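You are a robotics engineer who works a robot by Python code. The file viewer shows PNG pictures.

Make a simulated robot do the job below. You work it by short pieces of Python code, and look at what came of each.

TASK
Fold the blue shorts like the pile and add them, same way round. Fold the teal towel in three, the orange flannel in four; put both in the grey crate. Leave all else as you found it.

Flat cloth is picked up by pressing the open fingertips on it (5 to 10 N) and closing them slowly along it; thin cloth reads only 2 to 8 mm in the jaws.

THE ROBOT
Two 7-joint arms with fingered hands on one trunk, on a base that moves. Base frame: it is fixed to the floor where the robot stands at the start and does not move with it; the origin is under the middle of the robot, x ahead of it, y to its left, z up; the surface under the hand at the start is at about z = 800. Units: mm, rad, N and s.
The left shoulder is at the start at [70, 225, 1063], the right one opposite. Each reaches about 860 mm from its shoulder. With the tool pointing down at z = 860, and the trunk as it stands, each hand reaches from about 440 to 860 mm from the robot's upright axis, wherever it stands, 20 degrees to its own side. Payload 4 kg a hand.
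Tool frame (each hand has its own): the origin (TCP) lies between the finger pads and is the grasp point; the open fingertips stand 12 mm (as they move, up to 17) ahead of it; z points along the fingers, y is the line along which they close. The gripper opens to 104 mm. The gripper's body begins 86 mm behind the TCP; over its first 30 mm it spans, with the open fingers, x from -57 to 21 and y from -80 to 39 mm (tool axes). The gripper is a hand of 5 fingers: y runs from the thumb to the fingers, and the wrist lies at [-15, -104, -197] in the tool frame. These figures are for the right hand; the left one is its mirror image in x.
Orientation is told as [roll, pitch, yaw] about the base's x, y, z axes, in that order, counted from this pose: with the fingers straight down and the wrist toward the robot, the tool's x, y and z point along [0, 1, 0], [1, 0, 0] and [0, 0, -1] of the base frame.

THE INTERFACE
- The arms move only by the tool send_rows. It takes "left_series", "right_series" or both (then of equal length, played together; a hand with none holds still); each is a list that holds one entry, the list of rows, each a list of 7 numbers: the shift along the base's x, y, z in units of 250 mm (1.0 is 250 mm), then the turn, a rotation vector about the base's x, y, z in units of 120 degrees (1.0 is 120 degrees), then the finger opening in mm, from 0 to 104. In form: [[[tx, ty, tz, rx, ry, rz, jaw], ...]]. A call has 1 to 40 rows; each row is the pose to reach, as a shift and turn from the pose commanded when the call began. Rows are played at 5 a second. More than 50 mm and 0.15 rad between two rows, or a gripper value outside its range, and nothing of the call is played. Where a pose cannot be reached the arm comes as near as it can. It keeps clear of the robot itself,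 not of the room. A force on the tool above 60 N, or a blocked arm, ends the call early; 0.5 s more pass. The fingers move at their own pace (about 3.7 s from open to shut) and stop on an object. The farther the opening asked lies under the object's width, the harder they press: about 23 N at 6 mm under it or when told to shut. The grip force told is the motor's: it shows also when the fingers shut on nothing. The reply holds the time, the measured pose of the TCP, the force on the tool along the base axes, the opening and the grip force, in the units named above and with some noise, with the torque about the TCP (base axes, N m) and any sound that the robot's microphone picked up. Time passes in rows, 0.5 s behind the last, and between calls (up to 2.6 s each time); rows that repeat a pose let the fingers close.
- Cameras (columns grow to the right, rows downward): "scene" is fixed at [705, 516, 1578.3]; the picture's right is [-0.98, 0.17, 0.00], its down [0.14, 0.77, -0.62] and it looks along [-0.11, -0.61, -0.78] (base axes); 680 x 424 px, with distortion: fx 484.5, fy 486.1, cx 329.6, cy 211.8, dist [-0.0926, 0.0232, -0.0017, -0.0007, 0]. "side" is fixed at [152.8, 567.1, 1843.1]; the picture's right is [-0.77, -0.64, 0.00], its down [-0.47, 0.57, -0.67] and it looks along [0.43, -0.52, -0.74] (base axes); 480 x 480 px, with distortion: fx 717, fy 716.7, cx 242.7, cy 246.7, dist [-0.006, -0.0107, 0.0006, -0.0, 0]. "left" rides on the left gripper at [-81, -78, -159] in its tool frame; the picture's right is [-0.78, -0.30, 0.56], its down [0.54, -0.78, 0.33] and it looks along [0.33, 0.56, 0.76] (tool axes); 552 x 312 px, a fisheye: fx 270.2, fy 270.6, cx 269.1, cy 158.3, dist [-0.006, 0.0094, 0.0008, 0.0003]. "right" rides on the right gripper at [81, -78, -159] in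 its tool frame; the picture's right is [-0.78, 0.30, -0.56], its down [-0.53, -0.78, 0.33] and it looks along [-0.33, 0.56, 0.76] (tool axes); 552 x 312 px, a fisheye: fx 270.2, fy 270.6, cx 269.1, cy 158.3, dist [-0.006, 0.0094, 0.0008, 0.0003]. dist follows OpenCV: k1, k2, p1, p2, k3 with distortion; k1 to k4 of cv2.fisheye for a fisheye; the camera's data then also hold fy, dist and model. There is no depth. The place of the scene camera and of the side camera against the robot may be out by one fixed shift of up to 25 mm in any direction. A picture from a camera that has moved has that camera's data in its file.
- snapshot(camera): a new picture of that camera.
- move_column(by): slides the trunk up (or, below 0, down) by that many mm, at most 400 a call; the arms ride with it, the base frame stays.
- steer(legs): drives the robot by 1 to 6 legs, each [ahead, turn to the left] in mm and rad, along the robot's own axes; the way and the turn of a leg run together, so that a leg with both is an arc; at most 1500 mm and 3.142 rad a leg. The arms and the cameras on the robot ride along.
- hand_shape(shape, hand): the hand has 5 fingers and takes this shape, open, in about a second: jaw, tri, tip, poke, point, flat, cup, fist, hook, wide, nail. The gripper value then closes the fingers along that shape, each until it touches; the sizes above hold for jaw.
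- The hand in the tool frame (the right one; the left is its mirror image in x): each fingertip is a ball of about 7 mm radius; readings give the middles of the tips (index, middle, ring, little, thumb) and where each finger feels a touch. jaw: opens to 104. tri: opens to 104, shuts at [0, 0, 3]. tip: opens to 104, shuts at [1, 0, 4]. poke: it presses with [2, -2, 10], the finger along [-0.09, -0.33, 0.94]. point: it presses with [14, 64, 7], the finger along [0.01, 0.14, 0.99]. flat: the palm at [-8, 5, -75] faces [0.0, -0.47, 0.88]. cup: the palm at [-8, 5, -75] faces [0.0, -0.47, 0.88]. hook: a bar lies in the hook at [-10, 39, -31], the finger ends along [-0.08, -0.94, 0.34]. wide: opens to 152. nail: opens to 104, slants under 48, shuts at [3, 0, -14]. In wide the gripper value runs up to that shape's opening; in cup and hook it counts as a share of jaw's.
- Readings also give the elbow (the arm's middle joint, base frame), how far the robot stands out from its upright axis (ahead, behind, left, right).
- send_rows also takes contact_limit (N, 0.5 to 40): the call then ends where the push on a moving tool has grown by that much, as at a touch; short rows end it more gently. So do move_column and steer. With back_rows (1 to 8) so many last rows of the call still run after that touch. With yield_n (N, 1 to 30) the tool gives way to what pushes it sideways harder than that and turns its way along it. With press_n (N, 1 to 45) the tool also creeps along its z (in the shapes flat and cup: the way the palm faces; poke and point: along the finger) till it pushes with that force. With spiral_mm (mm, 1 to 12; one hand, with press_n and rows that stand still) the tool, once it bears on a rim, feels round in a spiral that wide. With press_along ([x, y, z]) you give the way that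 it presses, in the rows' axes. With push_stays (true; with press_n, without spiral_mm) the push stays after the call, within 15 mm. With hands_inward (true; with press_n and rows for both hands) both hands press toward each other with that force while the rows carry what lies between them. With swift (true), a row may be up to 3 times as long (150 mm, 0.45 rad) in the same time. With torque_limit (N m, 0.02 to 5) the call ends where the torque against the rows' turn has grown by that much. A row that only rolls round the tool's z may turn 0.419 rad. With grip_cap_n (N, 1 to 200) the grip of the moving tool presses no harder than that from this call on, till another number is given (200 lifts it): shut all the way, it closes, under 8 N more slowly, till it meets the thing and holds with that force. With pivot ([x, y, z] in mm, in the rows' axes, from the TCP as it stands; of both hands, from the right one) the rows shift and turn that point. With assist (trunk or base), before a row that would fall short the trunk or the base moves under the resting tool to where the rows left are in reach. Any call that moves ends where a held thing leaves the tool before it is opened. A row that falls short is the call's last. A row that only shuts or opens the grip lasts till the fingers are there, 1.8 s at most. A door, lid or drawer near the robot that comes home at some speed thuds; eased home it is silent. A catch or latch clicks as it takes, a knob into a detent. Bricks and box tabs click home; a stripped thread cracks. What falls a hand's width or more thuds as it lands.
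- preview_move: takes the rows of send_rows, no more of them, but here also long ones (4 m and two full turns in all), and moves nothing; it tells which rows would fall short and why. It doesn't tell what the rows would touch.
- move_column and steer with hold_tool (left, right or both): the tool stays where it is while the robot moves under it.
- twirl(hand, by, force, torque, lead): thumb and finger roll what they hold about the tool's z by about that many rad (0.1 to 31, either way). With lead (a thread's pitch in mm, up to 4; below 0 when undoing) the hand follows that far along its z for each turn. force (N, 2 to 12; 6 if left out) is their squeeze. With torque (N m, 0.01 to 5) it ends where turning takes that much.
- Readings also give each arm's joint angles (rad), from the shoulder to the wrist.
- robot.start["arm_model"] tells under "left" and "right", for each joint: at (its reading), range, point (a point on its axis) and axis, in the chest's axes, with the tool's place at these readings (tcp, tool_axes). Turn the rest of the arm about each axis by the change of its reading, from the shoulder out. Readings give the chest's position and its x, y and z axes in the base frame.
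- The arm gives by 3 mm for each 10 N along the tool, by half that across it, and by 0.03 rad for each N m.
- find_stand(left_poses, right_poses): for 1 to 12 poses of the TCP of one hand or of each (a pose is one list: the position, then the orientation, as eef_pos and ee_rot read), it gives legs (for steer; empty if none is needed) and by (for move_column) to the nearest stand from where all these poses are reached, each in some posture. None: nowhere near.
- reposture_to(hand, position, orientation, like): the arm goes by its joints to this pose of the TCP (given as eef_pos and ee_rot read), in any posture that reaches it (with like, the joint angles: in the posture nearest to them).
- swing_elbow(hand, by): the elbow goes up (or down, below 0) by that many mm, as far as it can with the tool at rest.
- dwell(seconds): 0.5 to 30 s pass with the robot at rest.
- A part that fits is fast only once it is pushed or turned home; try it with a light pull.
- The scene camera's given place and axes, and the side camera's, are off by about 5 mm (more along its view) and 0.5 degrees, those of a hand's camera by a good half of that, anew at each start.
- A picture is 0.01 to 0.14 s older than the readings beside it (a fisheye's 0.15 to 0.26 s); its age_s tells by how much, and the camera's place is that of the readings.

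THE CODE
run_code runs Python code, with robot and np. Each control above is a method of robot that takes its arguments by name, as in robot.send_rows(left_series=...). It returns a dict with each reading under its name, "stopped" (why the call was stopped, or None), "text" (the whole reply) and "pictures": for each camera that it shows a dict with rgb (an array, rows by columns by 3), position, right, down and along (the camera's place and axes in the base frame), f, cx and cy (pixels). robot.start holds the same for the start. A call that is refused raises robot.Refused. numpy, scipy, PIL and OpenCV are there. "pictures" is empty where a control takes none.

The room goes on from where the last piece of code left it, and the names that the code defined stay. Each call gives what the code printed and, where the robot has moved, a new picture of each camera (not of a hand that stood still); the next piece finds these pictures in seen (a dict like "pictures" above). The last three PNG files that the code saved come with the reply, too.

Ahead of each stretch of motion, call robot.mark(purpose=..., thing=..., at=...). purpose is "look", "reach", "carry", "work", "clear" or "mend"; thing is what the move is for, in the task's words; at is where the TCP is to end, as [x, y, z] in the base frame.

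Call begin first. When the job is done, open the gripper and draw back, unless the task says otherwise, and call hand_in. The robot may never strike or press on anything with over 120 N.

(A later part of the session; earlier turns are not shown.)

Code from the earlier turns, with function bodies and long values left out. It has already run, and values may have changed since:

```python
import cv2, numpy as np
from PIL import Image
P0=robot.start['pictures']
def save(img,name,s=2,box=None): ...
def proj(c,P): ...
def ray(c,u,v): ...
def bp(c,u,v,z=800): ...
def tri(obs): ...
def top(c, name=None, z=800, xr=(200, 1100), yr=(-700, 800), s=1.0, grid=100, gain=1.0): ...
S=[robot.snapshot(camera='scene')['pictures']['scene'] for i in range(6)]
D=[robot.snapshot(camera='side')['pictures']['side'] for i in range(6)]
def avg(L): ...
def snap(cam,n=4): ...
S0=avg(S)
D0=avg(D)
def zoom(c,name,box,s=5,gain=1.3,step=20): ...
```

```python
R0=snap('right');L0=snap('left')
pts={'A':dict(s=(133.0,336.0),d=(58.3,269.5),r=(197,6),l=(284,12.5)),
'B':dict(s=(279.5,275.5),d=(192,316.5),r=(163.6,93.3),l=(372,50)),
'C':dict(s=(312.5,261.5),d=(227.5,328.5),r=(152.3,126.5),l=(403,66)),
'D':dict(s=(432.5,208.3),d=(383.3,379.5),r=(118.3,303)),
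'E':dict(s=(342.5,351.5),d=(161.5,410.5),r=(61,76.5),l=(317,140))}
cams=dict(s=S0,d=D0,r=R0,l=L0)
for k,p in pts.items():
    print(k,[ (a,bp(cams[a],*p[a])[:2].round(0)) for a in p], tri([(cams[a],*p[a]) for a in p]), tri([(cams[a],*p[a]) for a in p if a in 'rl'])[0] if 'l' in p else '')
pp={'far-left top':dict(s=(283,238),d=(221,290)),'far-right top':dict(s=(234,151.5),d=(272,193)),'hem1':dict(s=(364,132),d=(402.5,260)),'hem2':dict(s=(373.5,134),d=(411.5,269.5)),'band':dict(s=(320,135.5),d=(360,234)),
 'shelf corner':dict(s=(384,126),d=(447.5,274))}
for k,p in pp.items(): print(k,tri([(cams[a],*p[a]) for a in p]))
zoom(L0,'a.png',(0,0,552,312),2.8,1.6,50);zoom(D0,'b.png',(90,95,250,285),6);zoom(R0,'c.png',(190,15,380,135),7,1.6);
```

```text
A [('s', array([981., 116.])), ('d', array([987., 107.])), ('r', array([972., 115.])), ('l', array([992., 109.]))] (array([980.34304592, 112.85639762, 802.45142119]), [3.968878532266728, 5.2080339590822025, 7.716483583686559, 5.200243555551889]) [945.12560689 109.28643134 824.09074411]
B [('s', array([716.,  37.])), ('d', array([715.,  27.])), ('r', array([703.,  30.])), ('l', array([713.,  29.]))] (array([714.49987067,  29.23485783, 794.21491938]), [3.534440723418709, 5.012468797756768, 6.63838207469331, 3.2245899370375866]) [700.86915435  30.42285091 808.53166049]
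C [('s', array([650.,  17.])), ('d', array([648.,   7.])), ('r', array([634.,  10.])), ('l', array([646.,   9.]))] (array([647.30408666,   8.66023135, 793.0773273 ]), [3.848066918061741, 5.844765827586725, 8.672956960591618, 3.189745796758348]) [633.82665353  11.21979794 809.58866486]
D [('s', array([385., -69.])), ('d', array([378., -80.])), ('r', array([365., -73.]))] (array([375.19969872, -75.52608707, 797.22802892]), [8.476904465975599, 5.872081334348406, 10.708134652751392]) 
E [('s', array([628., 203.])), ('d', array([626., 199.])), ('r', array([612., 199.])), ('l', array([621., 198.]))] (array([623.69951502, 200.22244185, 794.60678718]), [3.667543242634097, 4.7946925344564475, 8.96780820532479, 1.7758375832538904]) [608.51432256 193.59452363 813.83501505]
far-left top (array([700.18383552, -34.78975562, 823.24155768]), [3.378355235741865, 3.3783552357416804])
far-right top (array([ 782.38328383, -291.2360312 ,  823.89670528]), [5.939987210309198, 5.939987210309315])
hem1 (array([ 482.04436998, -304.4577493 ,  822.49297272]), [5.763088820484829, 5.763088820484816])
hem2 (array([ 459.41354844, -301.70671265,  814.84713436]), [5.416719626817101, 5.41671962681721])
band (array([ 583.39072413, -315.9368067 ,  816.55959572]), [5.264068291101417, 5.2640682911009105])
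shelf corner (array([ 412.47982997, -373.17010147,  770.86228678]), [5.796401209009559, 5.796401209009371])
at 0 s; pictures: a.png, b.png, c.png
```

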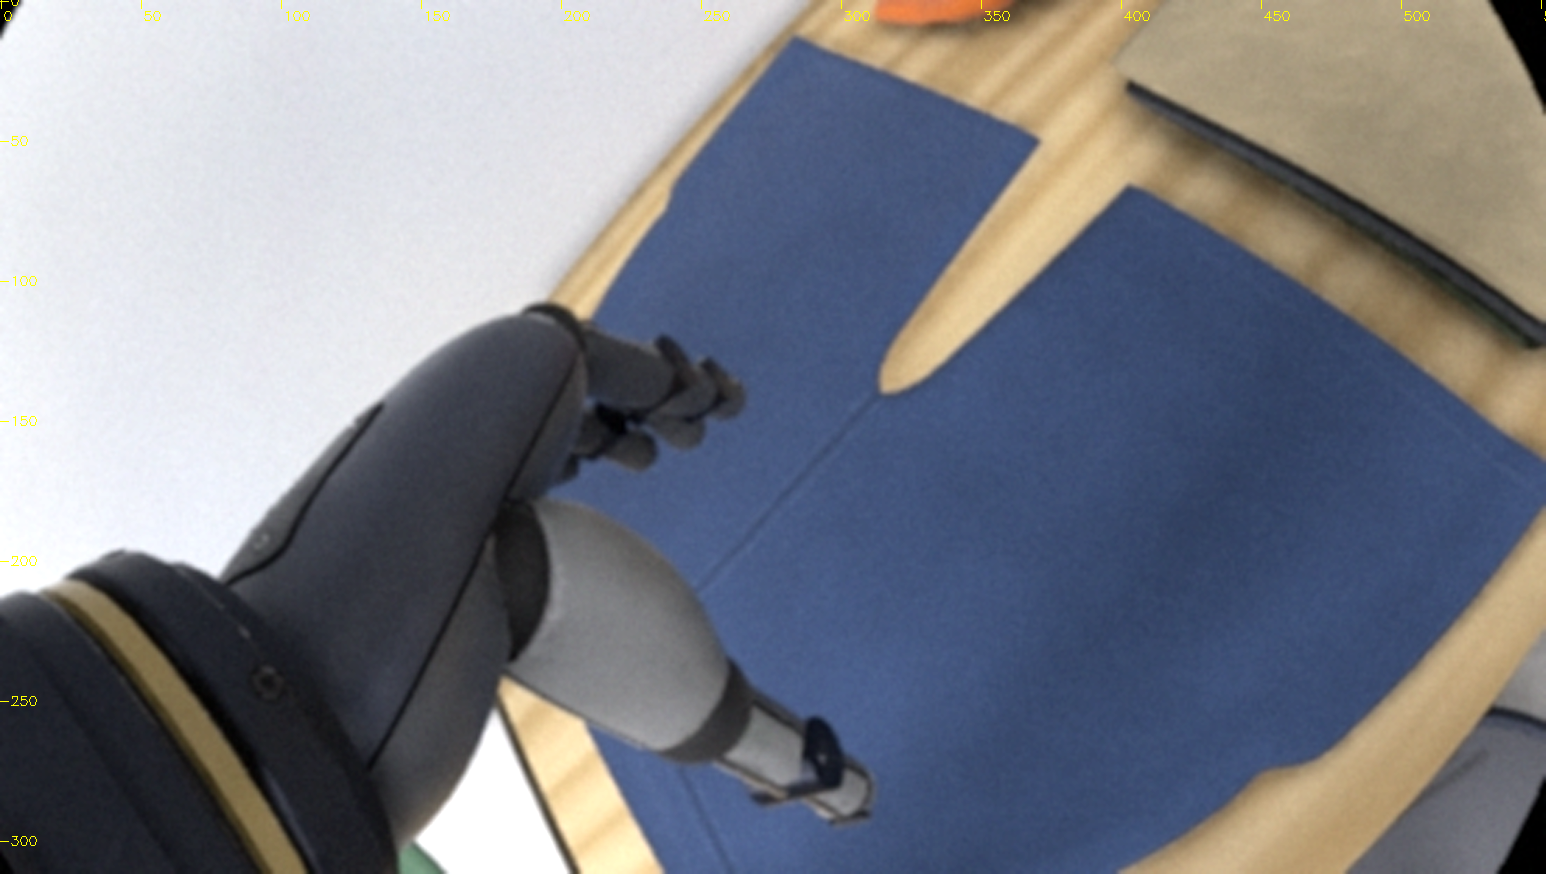

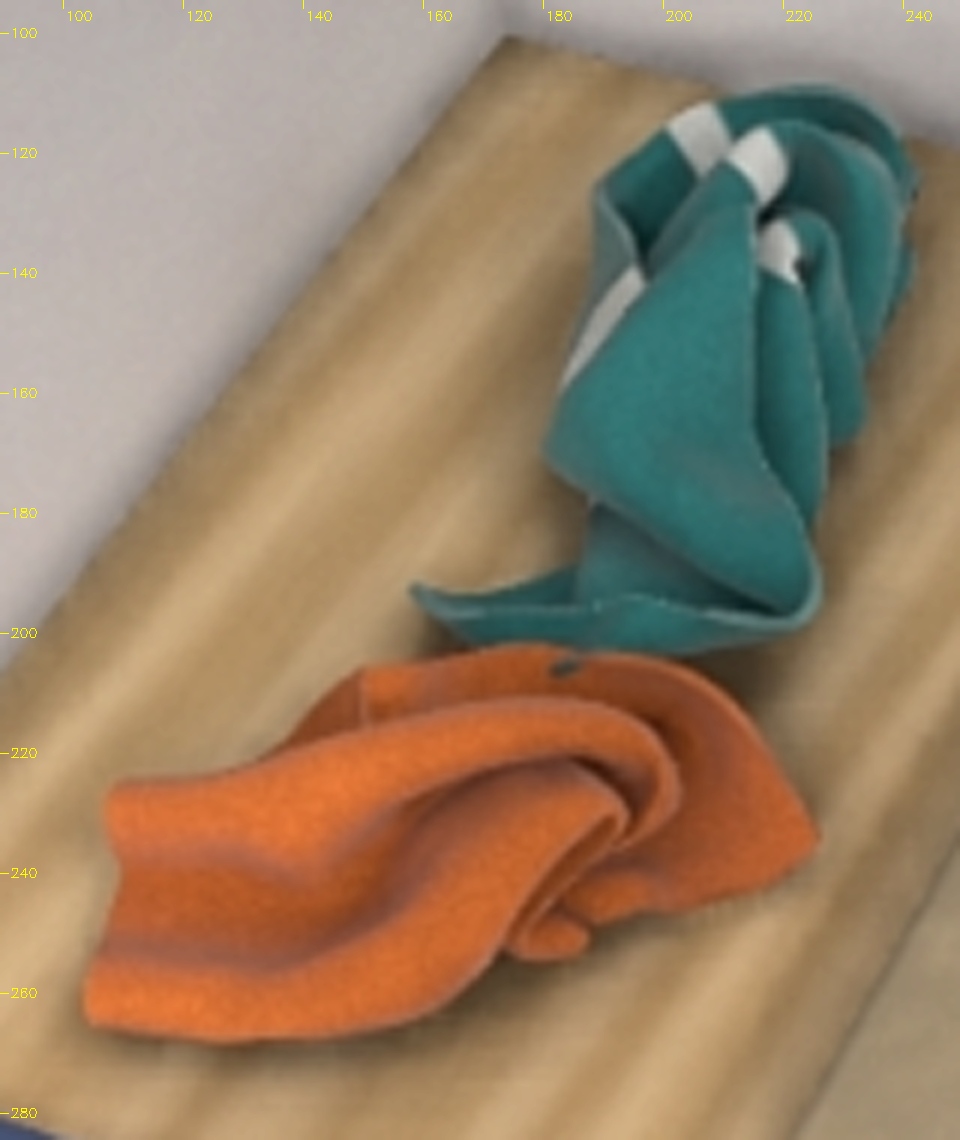

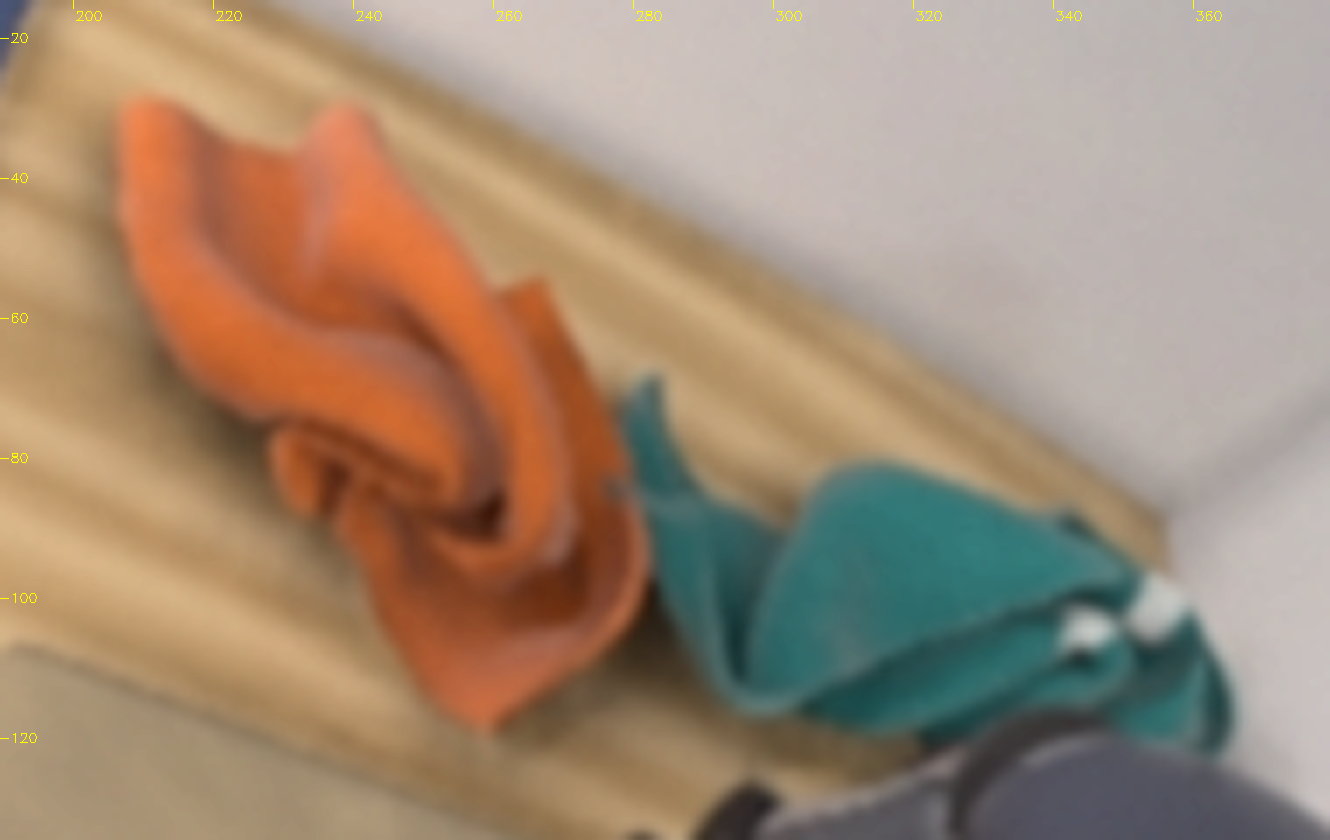

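```python
TH=np.radians(17.0)
Rz=lambda a:np.array([[np.cos(a),-np.sin(a),0],[np.sin(a),np.cos(a),0],[0,0,1.]])
RT=Rz(TH)
T2B=lambda p:np.asarray(p,float)@RT.T
B2T=lambda p:np.asarray(p,float)@RT
def tcam(c):
    d=dict(c)
    for k in ['position','right','down','along']: d[k]=B2T(c[k])
    return d
zoom(D0,'a.png',(380,150,480,480),3.5,1.6);zoom(S0,'b.png',(320,0,680,424),3.2,1.6,40)
top(tcam(S0),'c.png',xr=(-200,1100),yr=(-900,500),gain=1.3);
for p in [(604,368),(611,345),(545,262),(596,385)]:
    print([B2T(bp(S0,*p,z)).round(0) for z in (0,100,200,300)])
print(robot.find_stand(left_poses=[list(T2B([810,270,810]))+[0,0,TH]],right_poses=[list(T2B([935,-150,810]))+[0,0,TH]]))
```

```text
[array([-275.,  199.,    0.]), array([-205.,  205.,  100.]), array([-135.,  210.,  200.]), array([-66., 216., 300.])]
[array([-360.,  150.,    0.]), array([-285.,  159.,  100.]), array([-210.,  168.,  200.]), array([-135.,  176.,  300.])]
[array([-386., -229.,   -0.]), array([-309., -196.,  100.]), array([-233., -163.,  200.]), array([-156., -131.,  300.])]
[array([-206.,  229.,    0.]), array([-141.,  233.,  100.]), array([-76., 236., 200.]), array([-10., 240., 300.])]
{'stopped': None, 'text': 'legs: [[300.0, 0.0], [0.0, 0.262]]\nby: 0.0', 'legs': [[300.0, 0.0], [0.0, 0.262]], 'by': 0.0, 'pictures': {}}
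at 0 s; pictures: scene, side, a.png, b.png, c.png
```

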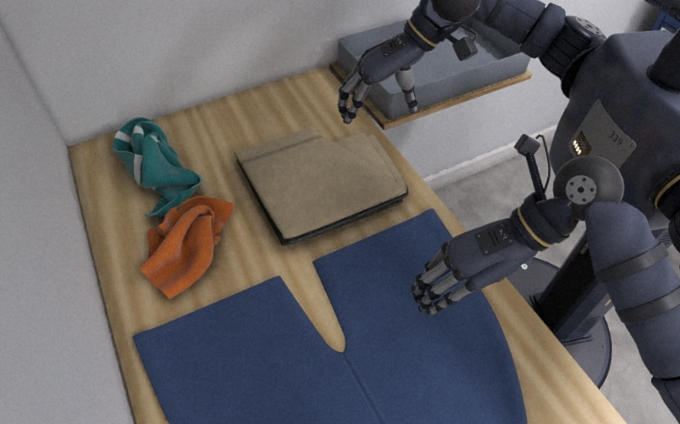

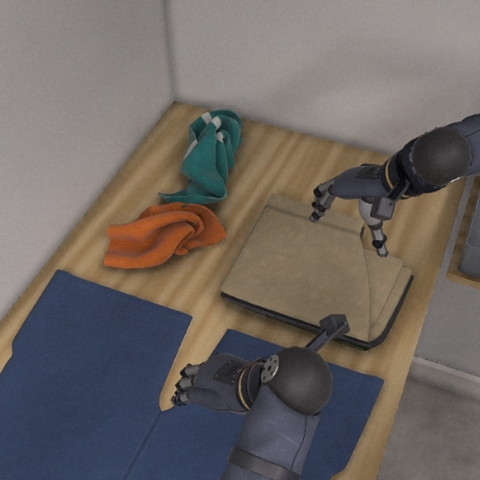

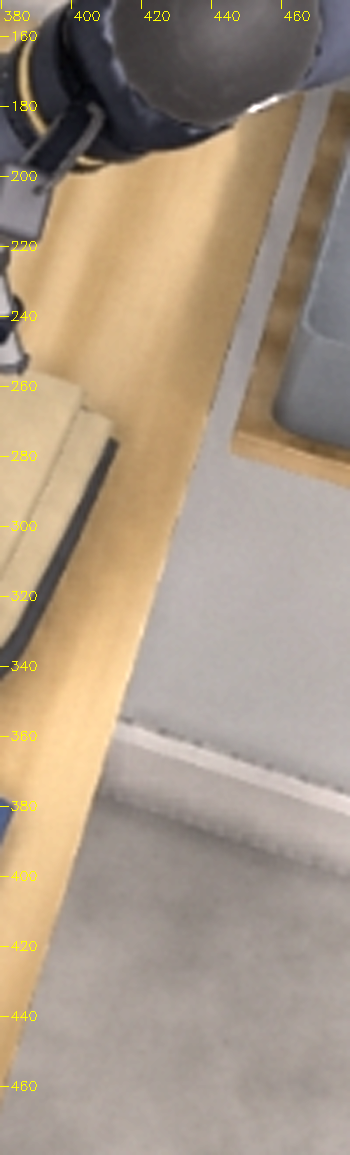

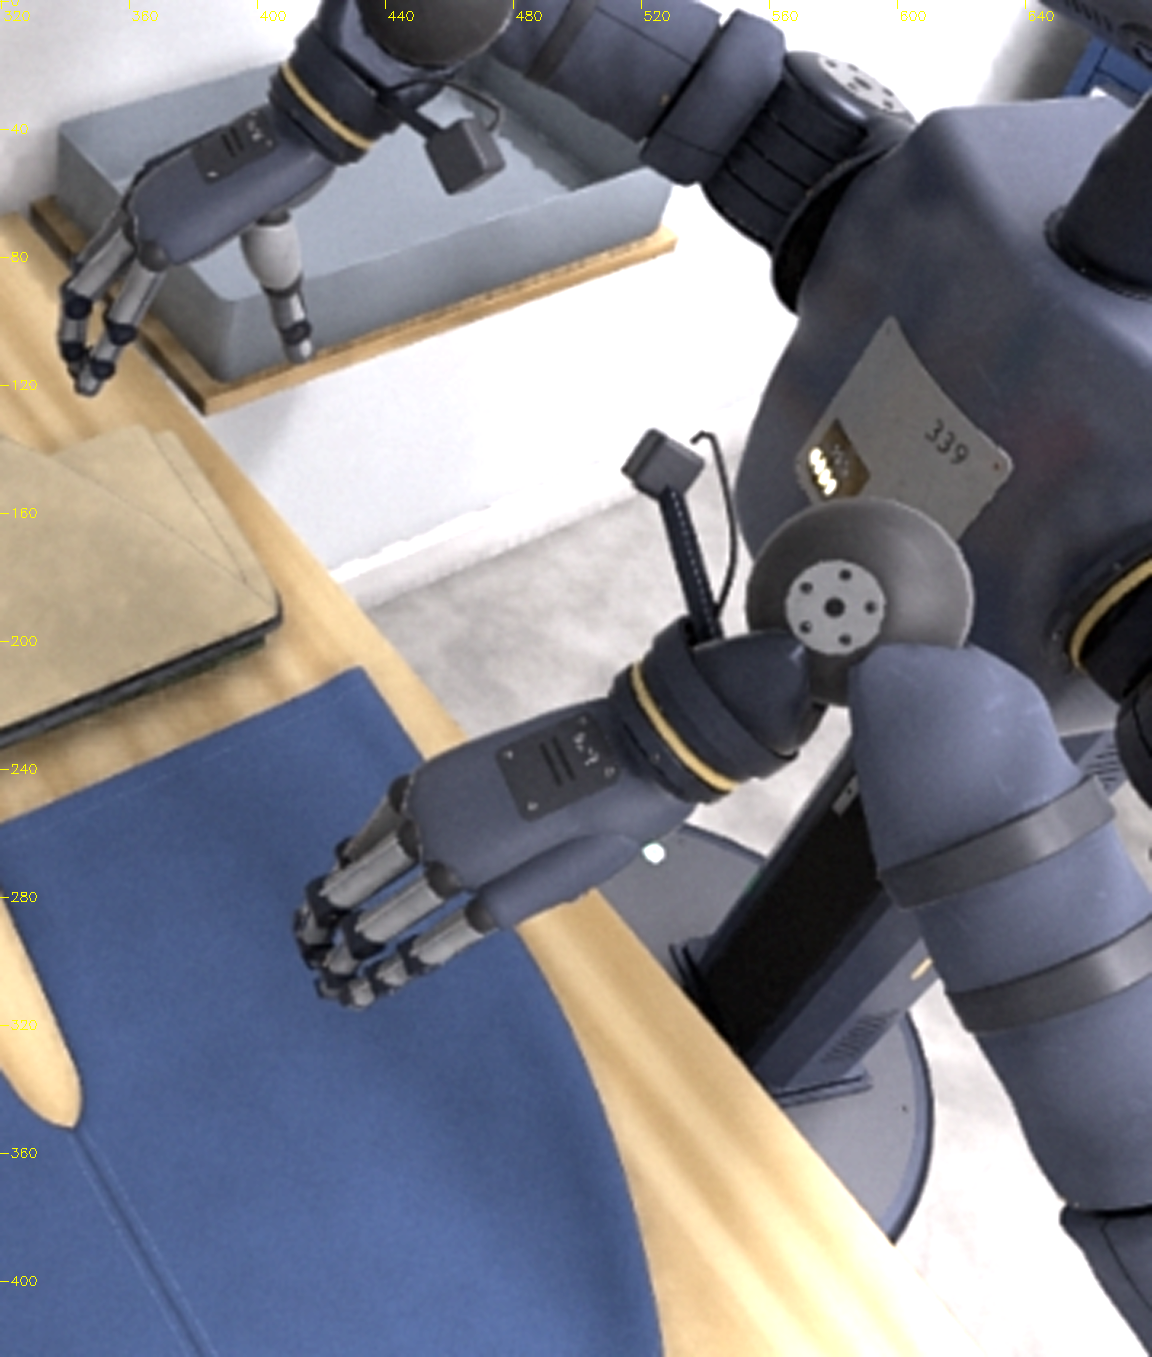

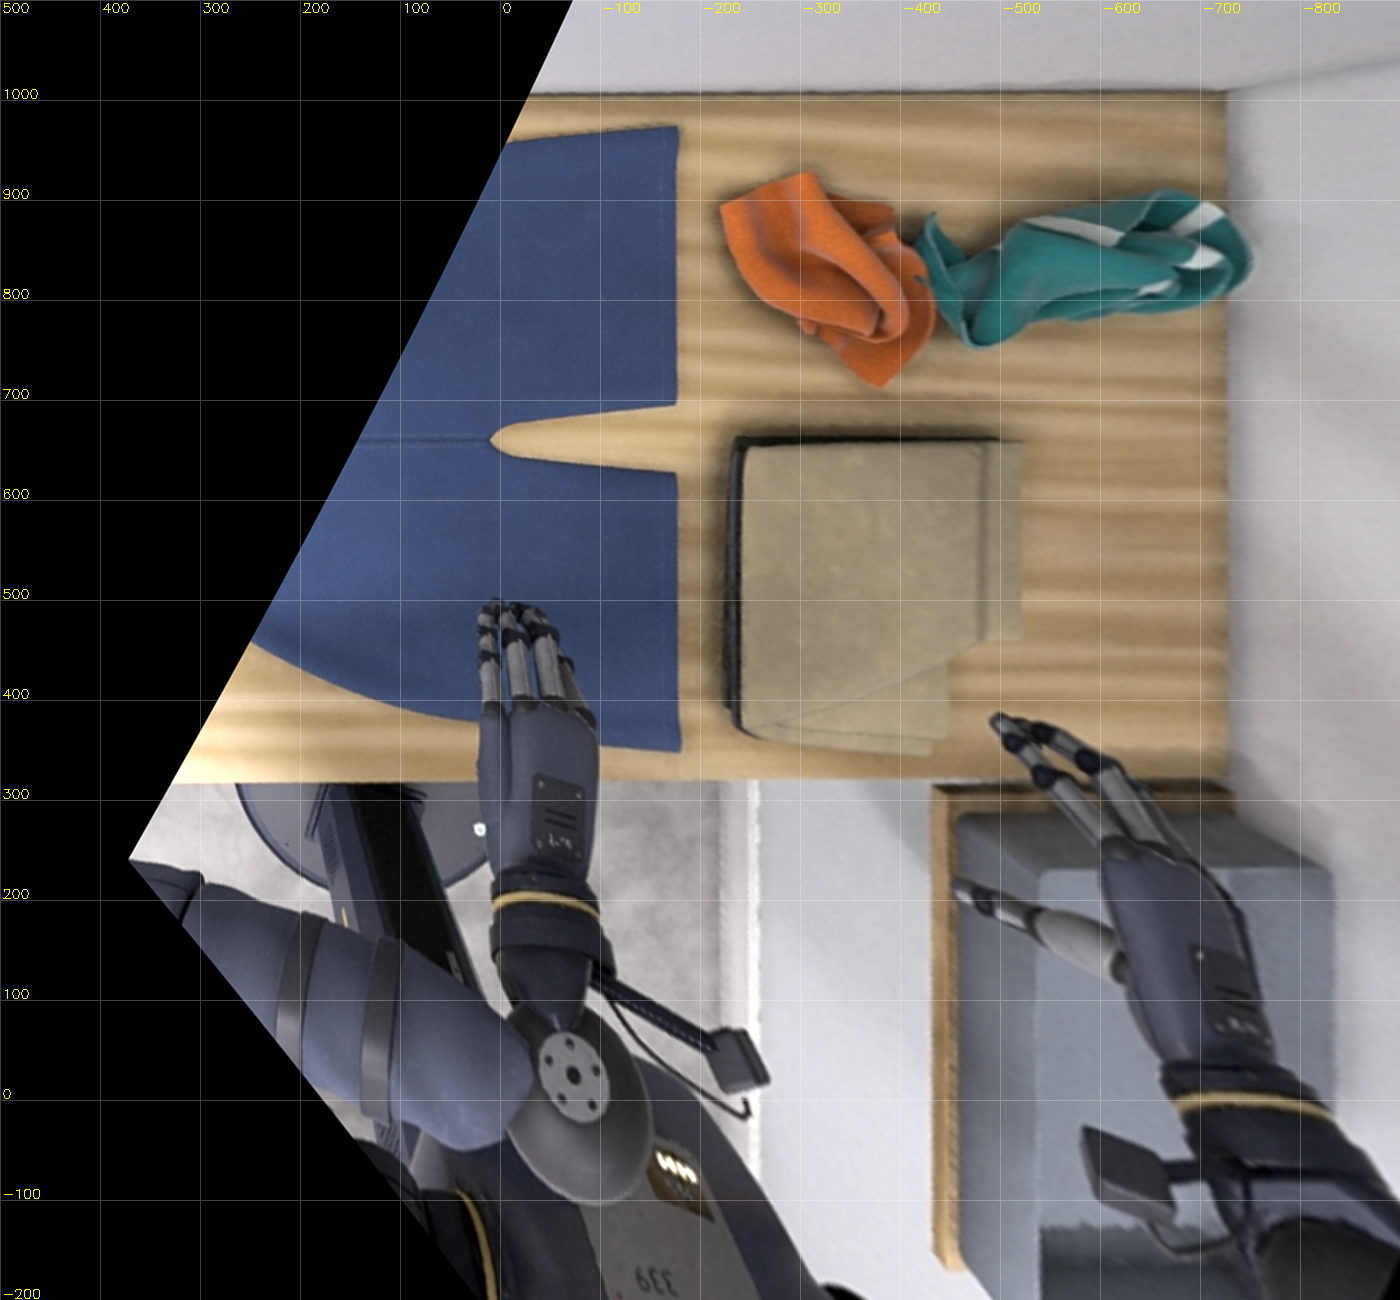

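```python
from scipy.spatial.transform import Rotation as Rot, Slerp
from scipy.interpolate import CubicSpline, PchipInterpolator
RD=np.array([[0,1,0],[1,0,0],[0,0,-1.]]).T
st=dict(robot.start)
def upd(r):
    global st
    st={**st,**{k:v for k,v in r.items() if k!='pictures'}};return r
def ori(yaw=0,pitch=0,roll=0):
    # table frame, degrees; pitch>0: fingers point forward; roll about the closing axis
    return Rot.from_euler('ZYX',[yaw,-pitch,roll],degrees=True)
def pos(h): return B2T(st[h+'_eef_pos'])
def rot(h): return Rot.from_matrix(RT.T)*Rot.from_euler('xyz',st[h+'_ee_rot'])
def ypr(h):
    e=rot(h).as_euler('ZYX',degrees=True);return np.array([e[0],-e[1],e[2]])
def base():
    x,y,a=st['robot x, y, heading'];return np.r_[B2T([x,y,0])[:2],np.degrees(a-TH)]
jawc={'left':104.,'right':104.}
def tips(h):
    M=rot(h).as_matrix()@RD;return pos(h)+np.array(st[h+'_fingertips'])@M.T
def show(hs=('left','right')):
    print('t',st['clock'],'stop',st['stopped'],'base',base().round(1),'chest z',st['chest position'][2])
    for h in hs: print(' ',h,pos(h).round(1),ypr(h).round(1),'F',B2T(st[h+'_wrist_force']).round(1),'w',st[h+'_gripper_width'],'g',st[h+'_gripper_force'],'elb',B2T(st[h+'_elbow']).round(0))
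def extra():
    for l in st['text'].split('\n'):
        if l.split(':')[0] not in robot.start: print('   |',l)
def torows(h,P,R,J):
    p0=pos(h);r0=rot(h);rows=[]
    for p,r,j in zip(P,R,J):
        rows.append(list(T2B(p-p0)/250)+list(T2B((r*r0.inv()).as_rotvec())/np.radians(120))+[float(np.clip(j,0,104))])
    return [[float(x) for x in r] for r in rows]
def curve(h,W):
    P=[pos(h)];R=[rot(h)];J=[jawc[h]]
    for w in W:
        P.append(np.array(w[0],float));R.append(w[1] if len(w)>1 and w[1] is not None else R[-1]);J.append(w[2] if len(w)>2 and w[2] is not None else J[-1])
    return np.array(P),R,np.array(J,float)
def plan(left=None,right=None,v=40,w=.12,ease=True,hold=0,jv=5.5):
    H={h:curve(h,W) for h,W in (('left',left),('right',right)) if W}
    n=max(len(c[0]) for c in H.values());assert all(len(c[0])==n for c in H.values())
    dt=[max([.3]+[max(np.linalg.norm(P[i+1]-P[i])/v,(R[i+1]*R[i].inv()).magnitude()/w,abs(J[i+1]-J[i])/jv) for P,R,J in H.values()]) for i in range(n-1)]
    t=np.r_[0,np.cumsum(dt)];N=int(np.ceil(t[-1]+(2 if ease else 0)))
    while True:
        k=np.arange(1,N+1)-.5;sp=np.minimum(1,np.minimum(k,N-k)/2.0) if ease else np.ones(N)
        s=np.minimum(np.cumsum(sp)/sp.sum()*t[-1],t[-1]);out={};ok=True
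        for h,(P,R,J) in H.items():
            p=PchipInterpolator(t,P)(s) if n>2 else P[0]+np.outer(s/t[-1],P[1]-P[0])
            r=Slerp(t,Rot.concatenate(R))(s);j=np.interp(s,t,J)
            if np.linalg.norm(np.diff(np.vstack([P[0],p]),axis=0),axis=1).max()>49: ok=False
            rr=[R[0]]+[r[i] for i in range(N)]
            if max((rr[i+1]*rr[i].inv()).magnitude() for i in range(N))>.147: ok=False
            rows=torows(h,p,rr[1:],j);out[h+'_series']=[rows+[rows[-1]]*hold]
        if ok: return out
        N+=1
def send(pl,**kw):
    N=len(list(pl.values())[0][0]);assert N<=40,N
    r=upd(robot.send_rows(**pl,**kw))
    for k,s in pl.items(): jawc[k[:-7]]=s[0][-1][6]
    return r
def go(left=None,right=None,v=40,w=.12,ease=True,hold=0,jv=5.5,**kw):
    r=send(plan(left,right,v,w,ease,hold,jv),**kw);show([h for h,W in (('left',left),('right',right)) if W]);extra();return r
def pv(left=None,right=None,**kw):
    pl=plan(left,right,**kw);print(len(list(pl.values())[0][0]),'rows:',robot.preview_move(**pl)['text'])
def mark(p,t,at): robot.mark(purpose=p,thing=t,at=[float(x) for x in T2B(at)])
def drive(legs,**kw):
    r=upd(robot.steer(legs=legs,**kw));show();extra();return r
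def cam(n,k=3): return tcam(snap(n,k))
show()
pv(left=[([300,380,1020],ori(0),50)])
pv(left=[([290,420,1000],ori(-15),50)])
pv(right=[([270,-330,1050],ori(0),50)])
# torso outline: nearest pass of the silhouette rays to the upright axis
for p in [(551,160),(556,130),(570,100),(560,185)]:
    d=ray(S0,*p);c=S0['position'];t=-(c[:2]@d[:2])/(d[:2]@d[:2]);print((c+t*d).round(0))
```

```text
t 0.0 stop None base [ -0.4  -0.9 -17. ] chest z 1063.1
  left [ 500.1   66.6 1003. ] [-16.9   0.1  -0.1] F [0. 0. 0.] w 103.6 g 0.0 elb [ 393.  397. 1080.]
  right [ 442.9 -250.5 1050.7] [-17.   -0.1   0. ] F [0. 0. 0.] w 103.6 g 0.0 elb [ 189. -491. 1158.]
12 rows: left hand would fall short: row 6, 7, 8, 9, 10, 11 (row 6: joint 4 at its end (1 is at the shoulder); short by 25.0 mm and 0.017 rad; another posture of the arm reaches the last pose; with assist the robot looks for a place from which the rows are in reach)
left fingertips at the last pose, as now bent (base frame): [[233.0, 462.0, 1017.0], [229.0, 479.0, 1016.0], [225.0, 495.0, 1020.0], [218.0, 509.0, 1039.0], [119.0, 434.0, 1018.0]]
13 rows: left hand would fall short: row 7 (row 7: joint 4 at its end (1 is at the shoulder); short by 38.0 mm and 0.0 rad; another posture of the arm reaches the last pose; with assist the robot looks for a place from which the rows are in reach)
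left fingertips at the last pose, as now bent (base frame): [[213.0, 482.0, 997.0], [213.0, 499.0, 996.0], [213.0, 516.0, 1000.0], [210.0, 531.0, 1019.0], [95.0, 484.0, 998.0]]
12 rows: every row is in reach
right fingertips at the last pose, as now bent (base frame): [[408.0, -214.0, 1047.0], [414.0, -230.0, 1046.0], [419.0, -246.0, 1050.0], [422.0, -261.0, 1069.0], [298.0, -254.0, 1048.0]]
[ 116. -109.  856.]
[ 130. -118.  935.]
[ 130. -118. 1011.]
[ 82. -85. 796.]
at 0 s; pictures: scene, side
```

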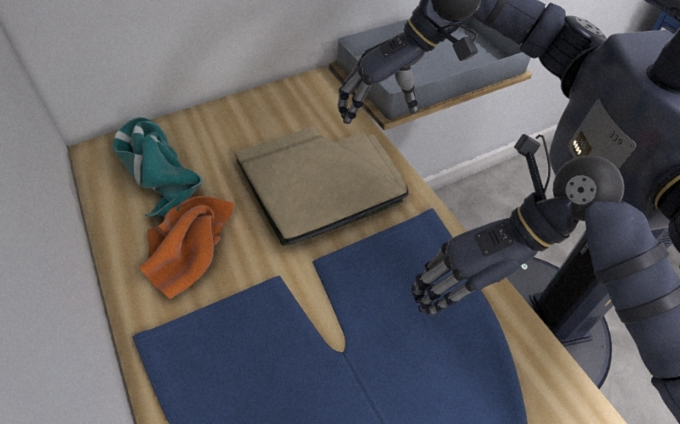

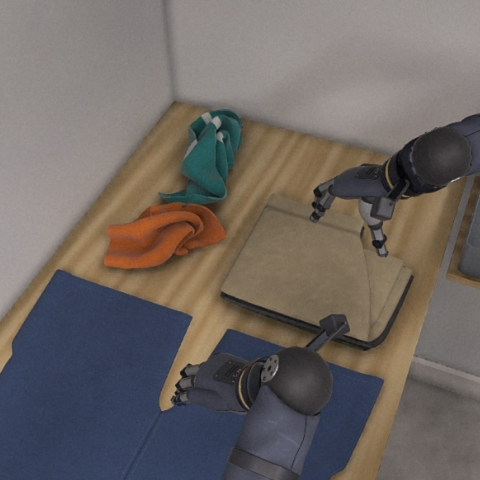

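```python
W=[([280,-320,1010],ori(0),60)]
pv(right=W)
mark('look','room under the table',W[0][0]);go(right=W)
R1=cam('right');zoom(R1,'a.png',(0,0,552,312),2.8,1.6,50);
```

```text
10 rows: every row is in reach
right fingertips at the last pose, as now bent (base frame): [[415.0, -202.0, 1007.0], [421.0, -218.0, 1006.0], [426.0, -234.0, 1010.0], [428.0, -249.0, 1029.0], [305.0, -241.0, 1008.0]]
t 2.5 stop None base [ -0.4  -0.9 -17. ] chest z 1063.1
  right [ 279.9 -319.9 1009.9] [-0.1  0.1 -0.1] F [0.2 0.9 0.3] w 53.7 g 0.1 elb [-1.000e+00 -5.640e+02  1.095e+03]
   | right joints allow a turn about the tool's z of: [0.175, -3.84]
at 3 s; pictures: scene, right, side, a.png
```

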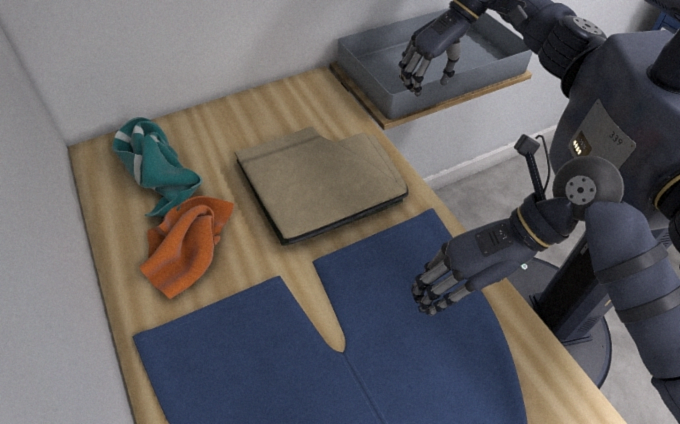

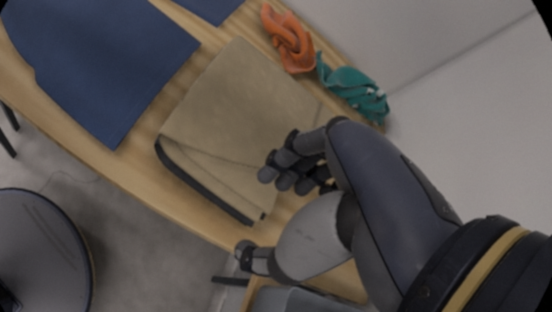

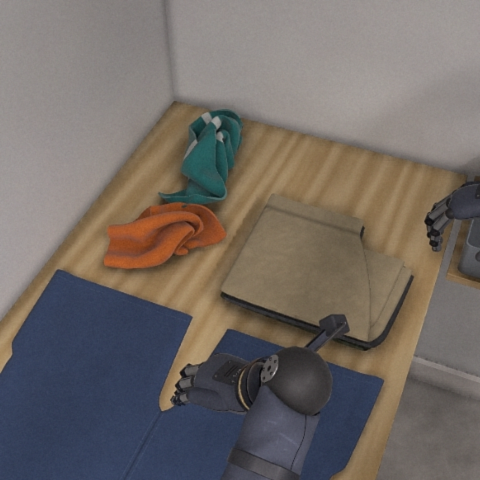

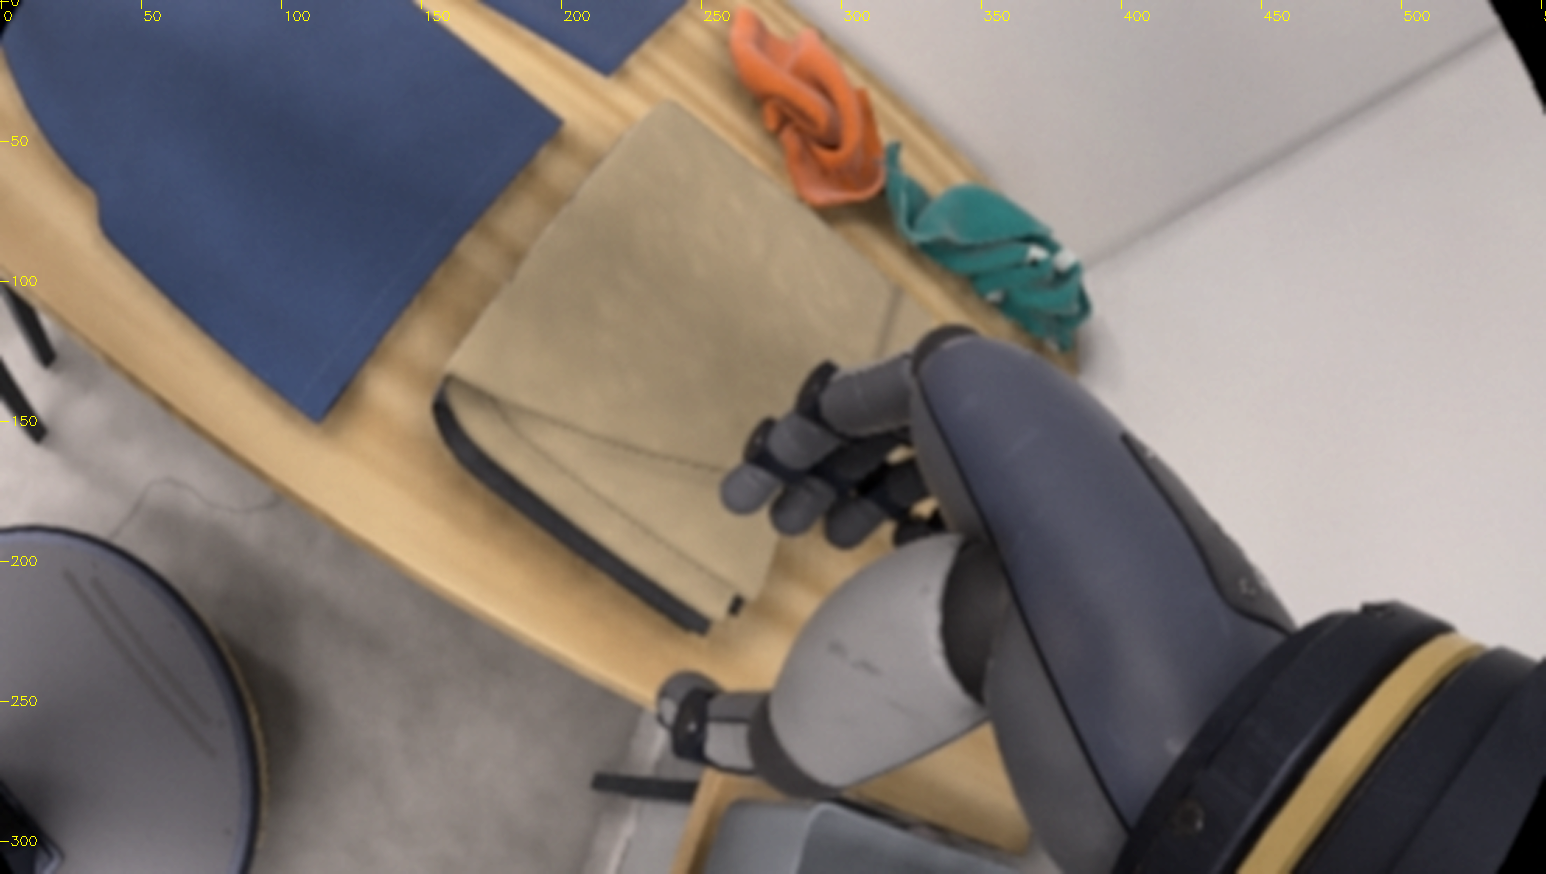

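```python
for p in [(17,129),(13,156),(211,278),(99,177),(60,160)]: print(p,bp(R1,*p,0).round(0), bp(R1,*p,250).round(0))
print(st['right_fingertips']);print(st['text'])
S1=cam('scene');D1=cam('side')
zoom(S1,'a.png',(320,0,540,135),7,1.4);zoom(D1,'b.png',(400,160,480,290),7,1.5)
top(R1,'c.png',xr=(250,1050),yr=(-750,400),gain=1.4);
```

```text
(17, 129) [425. 397.   0.] [377. 261. 250.]
(13, 156) [322. 330.   0.] [296. 209. 250.]
(211, 278) [ 326. -697.   -0.] [ 299. -599.  250.]
(99, 177) [473. -55.   0.] [415. -94. 250.]
(60, 160) [435. 134.   0.] [385.  55. 250.]
[[5.9, 34.3, 4.4], [-11.1, 34.9, 3.1], [-27.0, 38.2, -0.6], [-42.0, 39.3, -13.1], [0.2, -32.9, 2.8]]
clock: 2.5
left_eef_pos: [459.1, 210.0, 1002.8]
left_ee_rot: [-0.002, -0.002, 0.002]
left_wrist_force: [-0.3, -0.2, 0.9]
left_torque: [0.13, 0.02, -0.03]
left_gripper_width: 103.6
left_gripper_force: 0.1
left_shape: jaw
left_fingertips: [[-6.0, 57.8, 3.6], [10.8, 59.5, 4.4], [27.5, 59.9, 0.6], [42.8, 56.1, -18.9], [0.4, -58.9, 1.8]]
left_joint angles: [1.607, 1.012, -1.096, 2.241, 1.292, -1.716, 1.134]
left_elbow: [260.0, 495.0, 1079.0]
right_eef_pos: [361.2, -224.1, 1009.9]
right_ee_rot: [-0.002, -0.002, 0.295]
right_wrist_force: [-0.1, 0.9, 0.3]
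right_torque: [-0.03, 0.01, -0.06]
right_gripper_width: 53.7
right_gripper_force: 0.1
right_shape: jaw
right_fingertips: [[5.9, 34.3, 4.4], [-11.1, 34.9, 3.1], [-27.0, 38.2, -0.6], [-42.0, 39.3, -13.1], [0.2, -32.9, 2.8]]
right_joint angles: [1.819, 1.321, -1.152, 2.482, 1.627, -1.515, 0.901]
right_elbow: [164.0, -540.0, 1095.0]
right joints allow a turn about the tool's z of: [0.175, -3.84]
trunk travel left (down, up): [-558.0, 382.0]
robot x, y, heading: [-0.1, -1.0, -0.0]
stands out: [540.0, 270.0, 570.0, 610.0]
chest position: [0.3, 0.1, 1063.1]
chest axes: [[1.0, 0.0, -0.0003], [0.0, 1.0, -0.0001], [0.0003, 0.0001, 1.0]]
at 3 s; pictures: a.png, b.png, c.png
```

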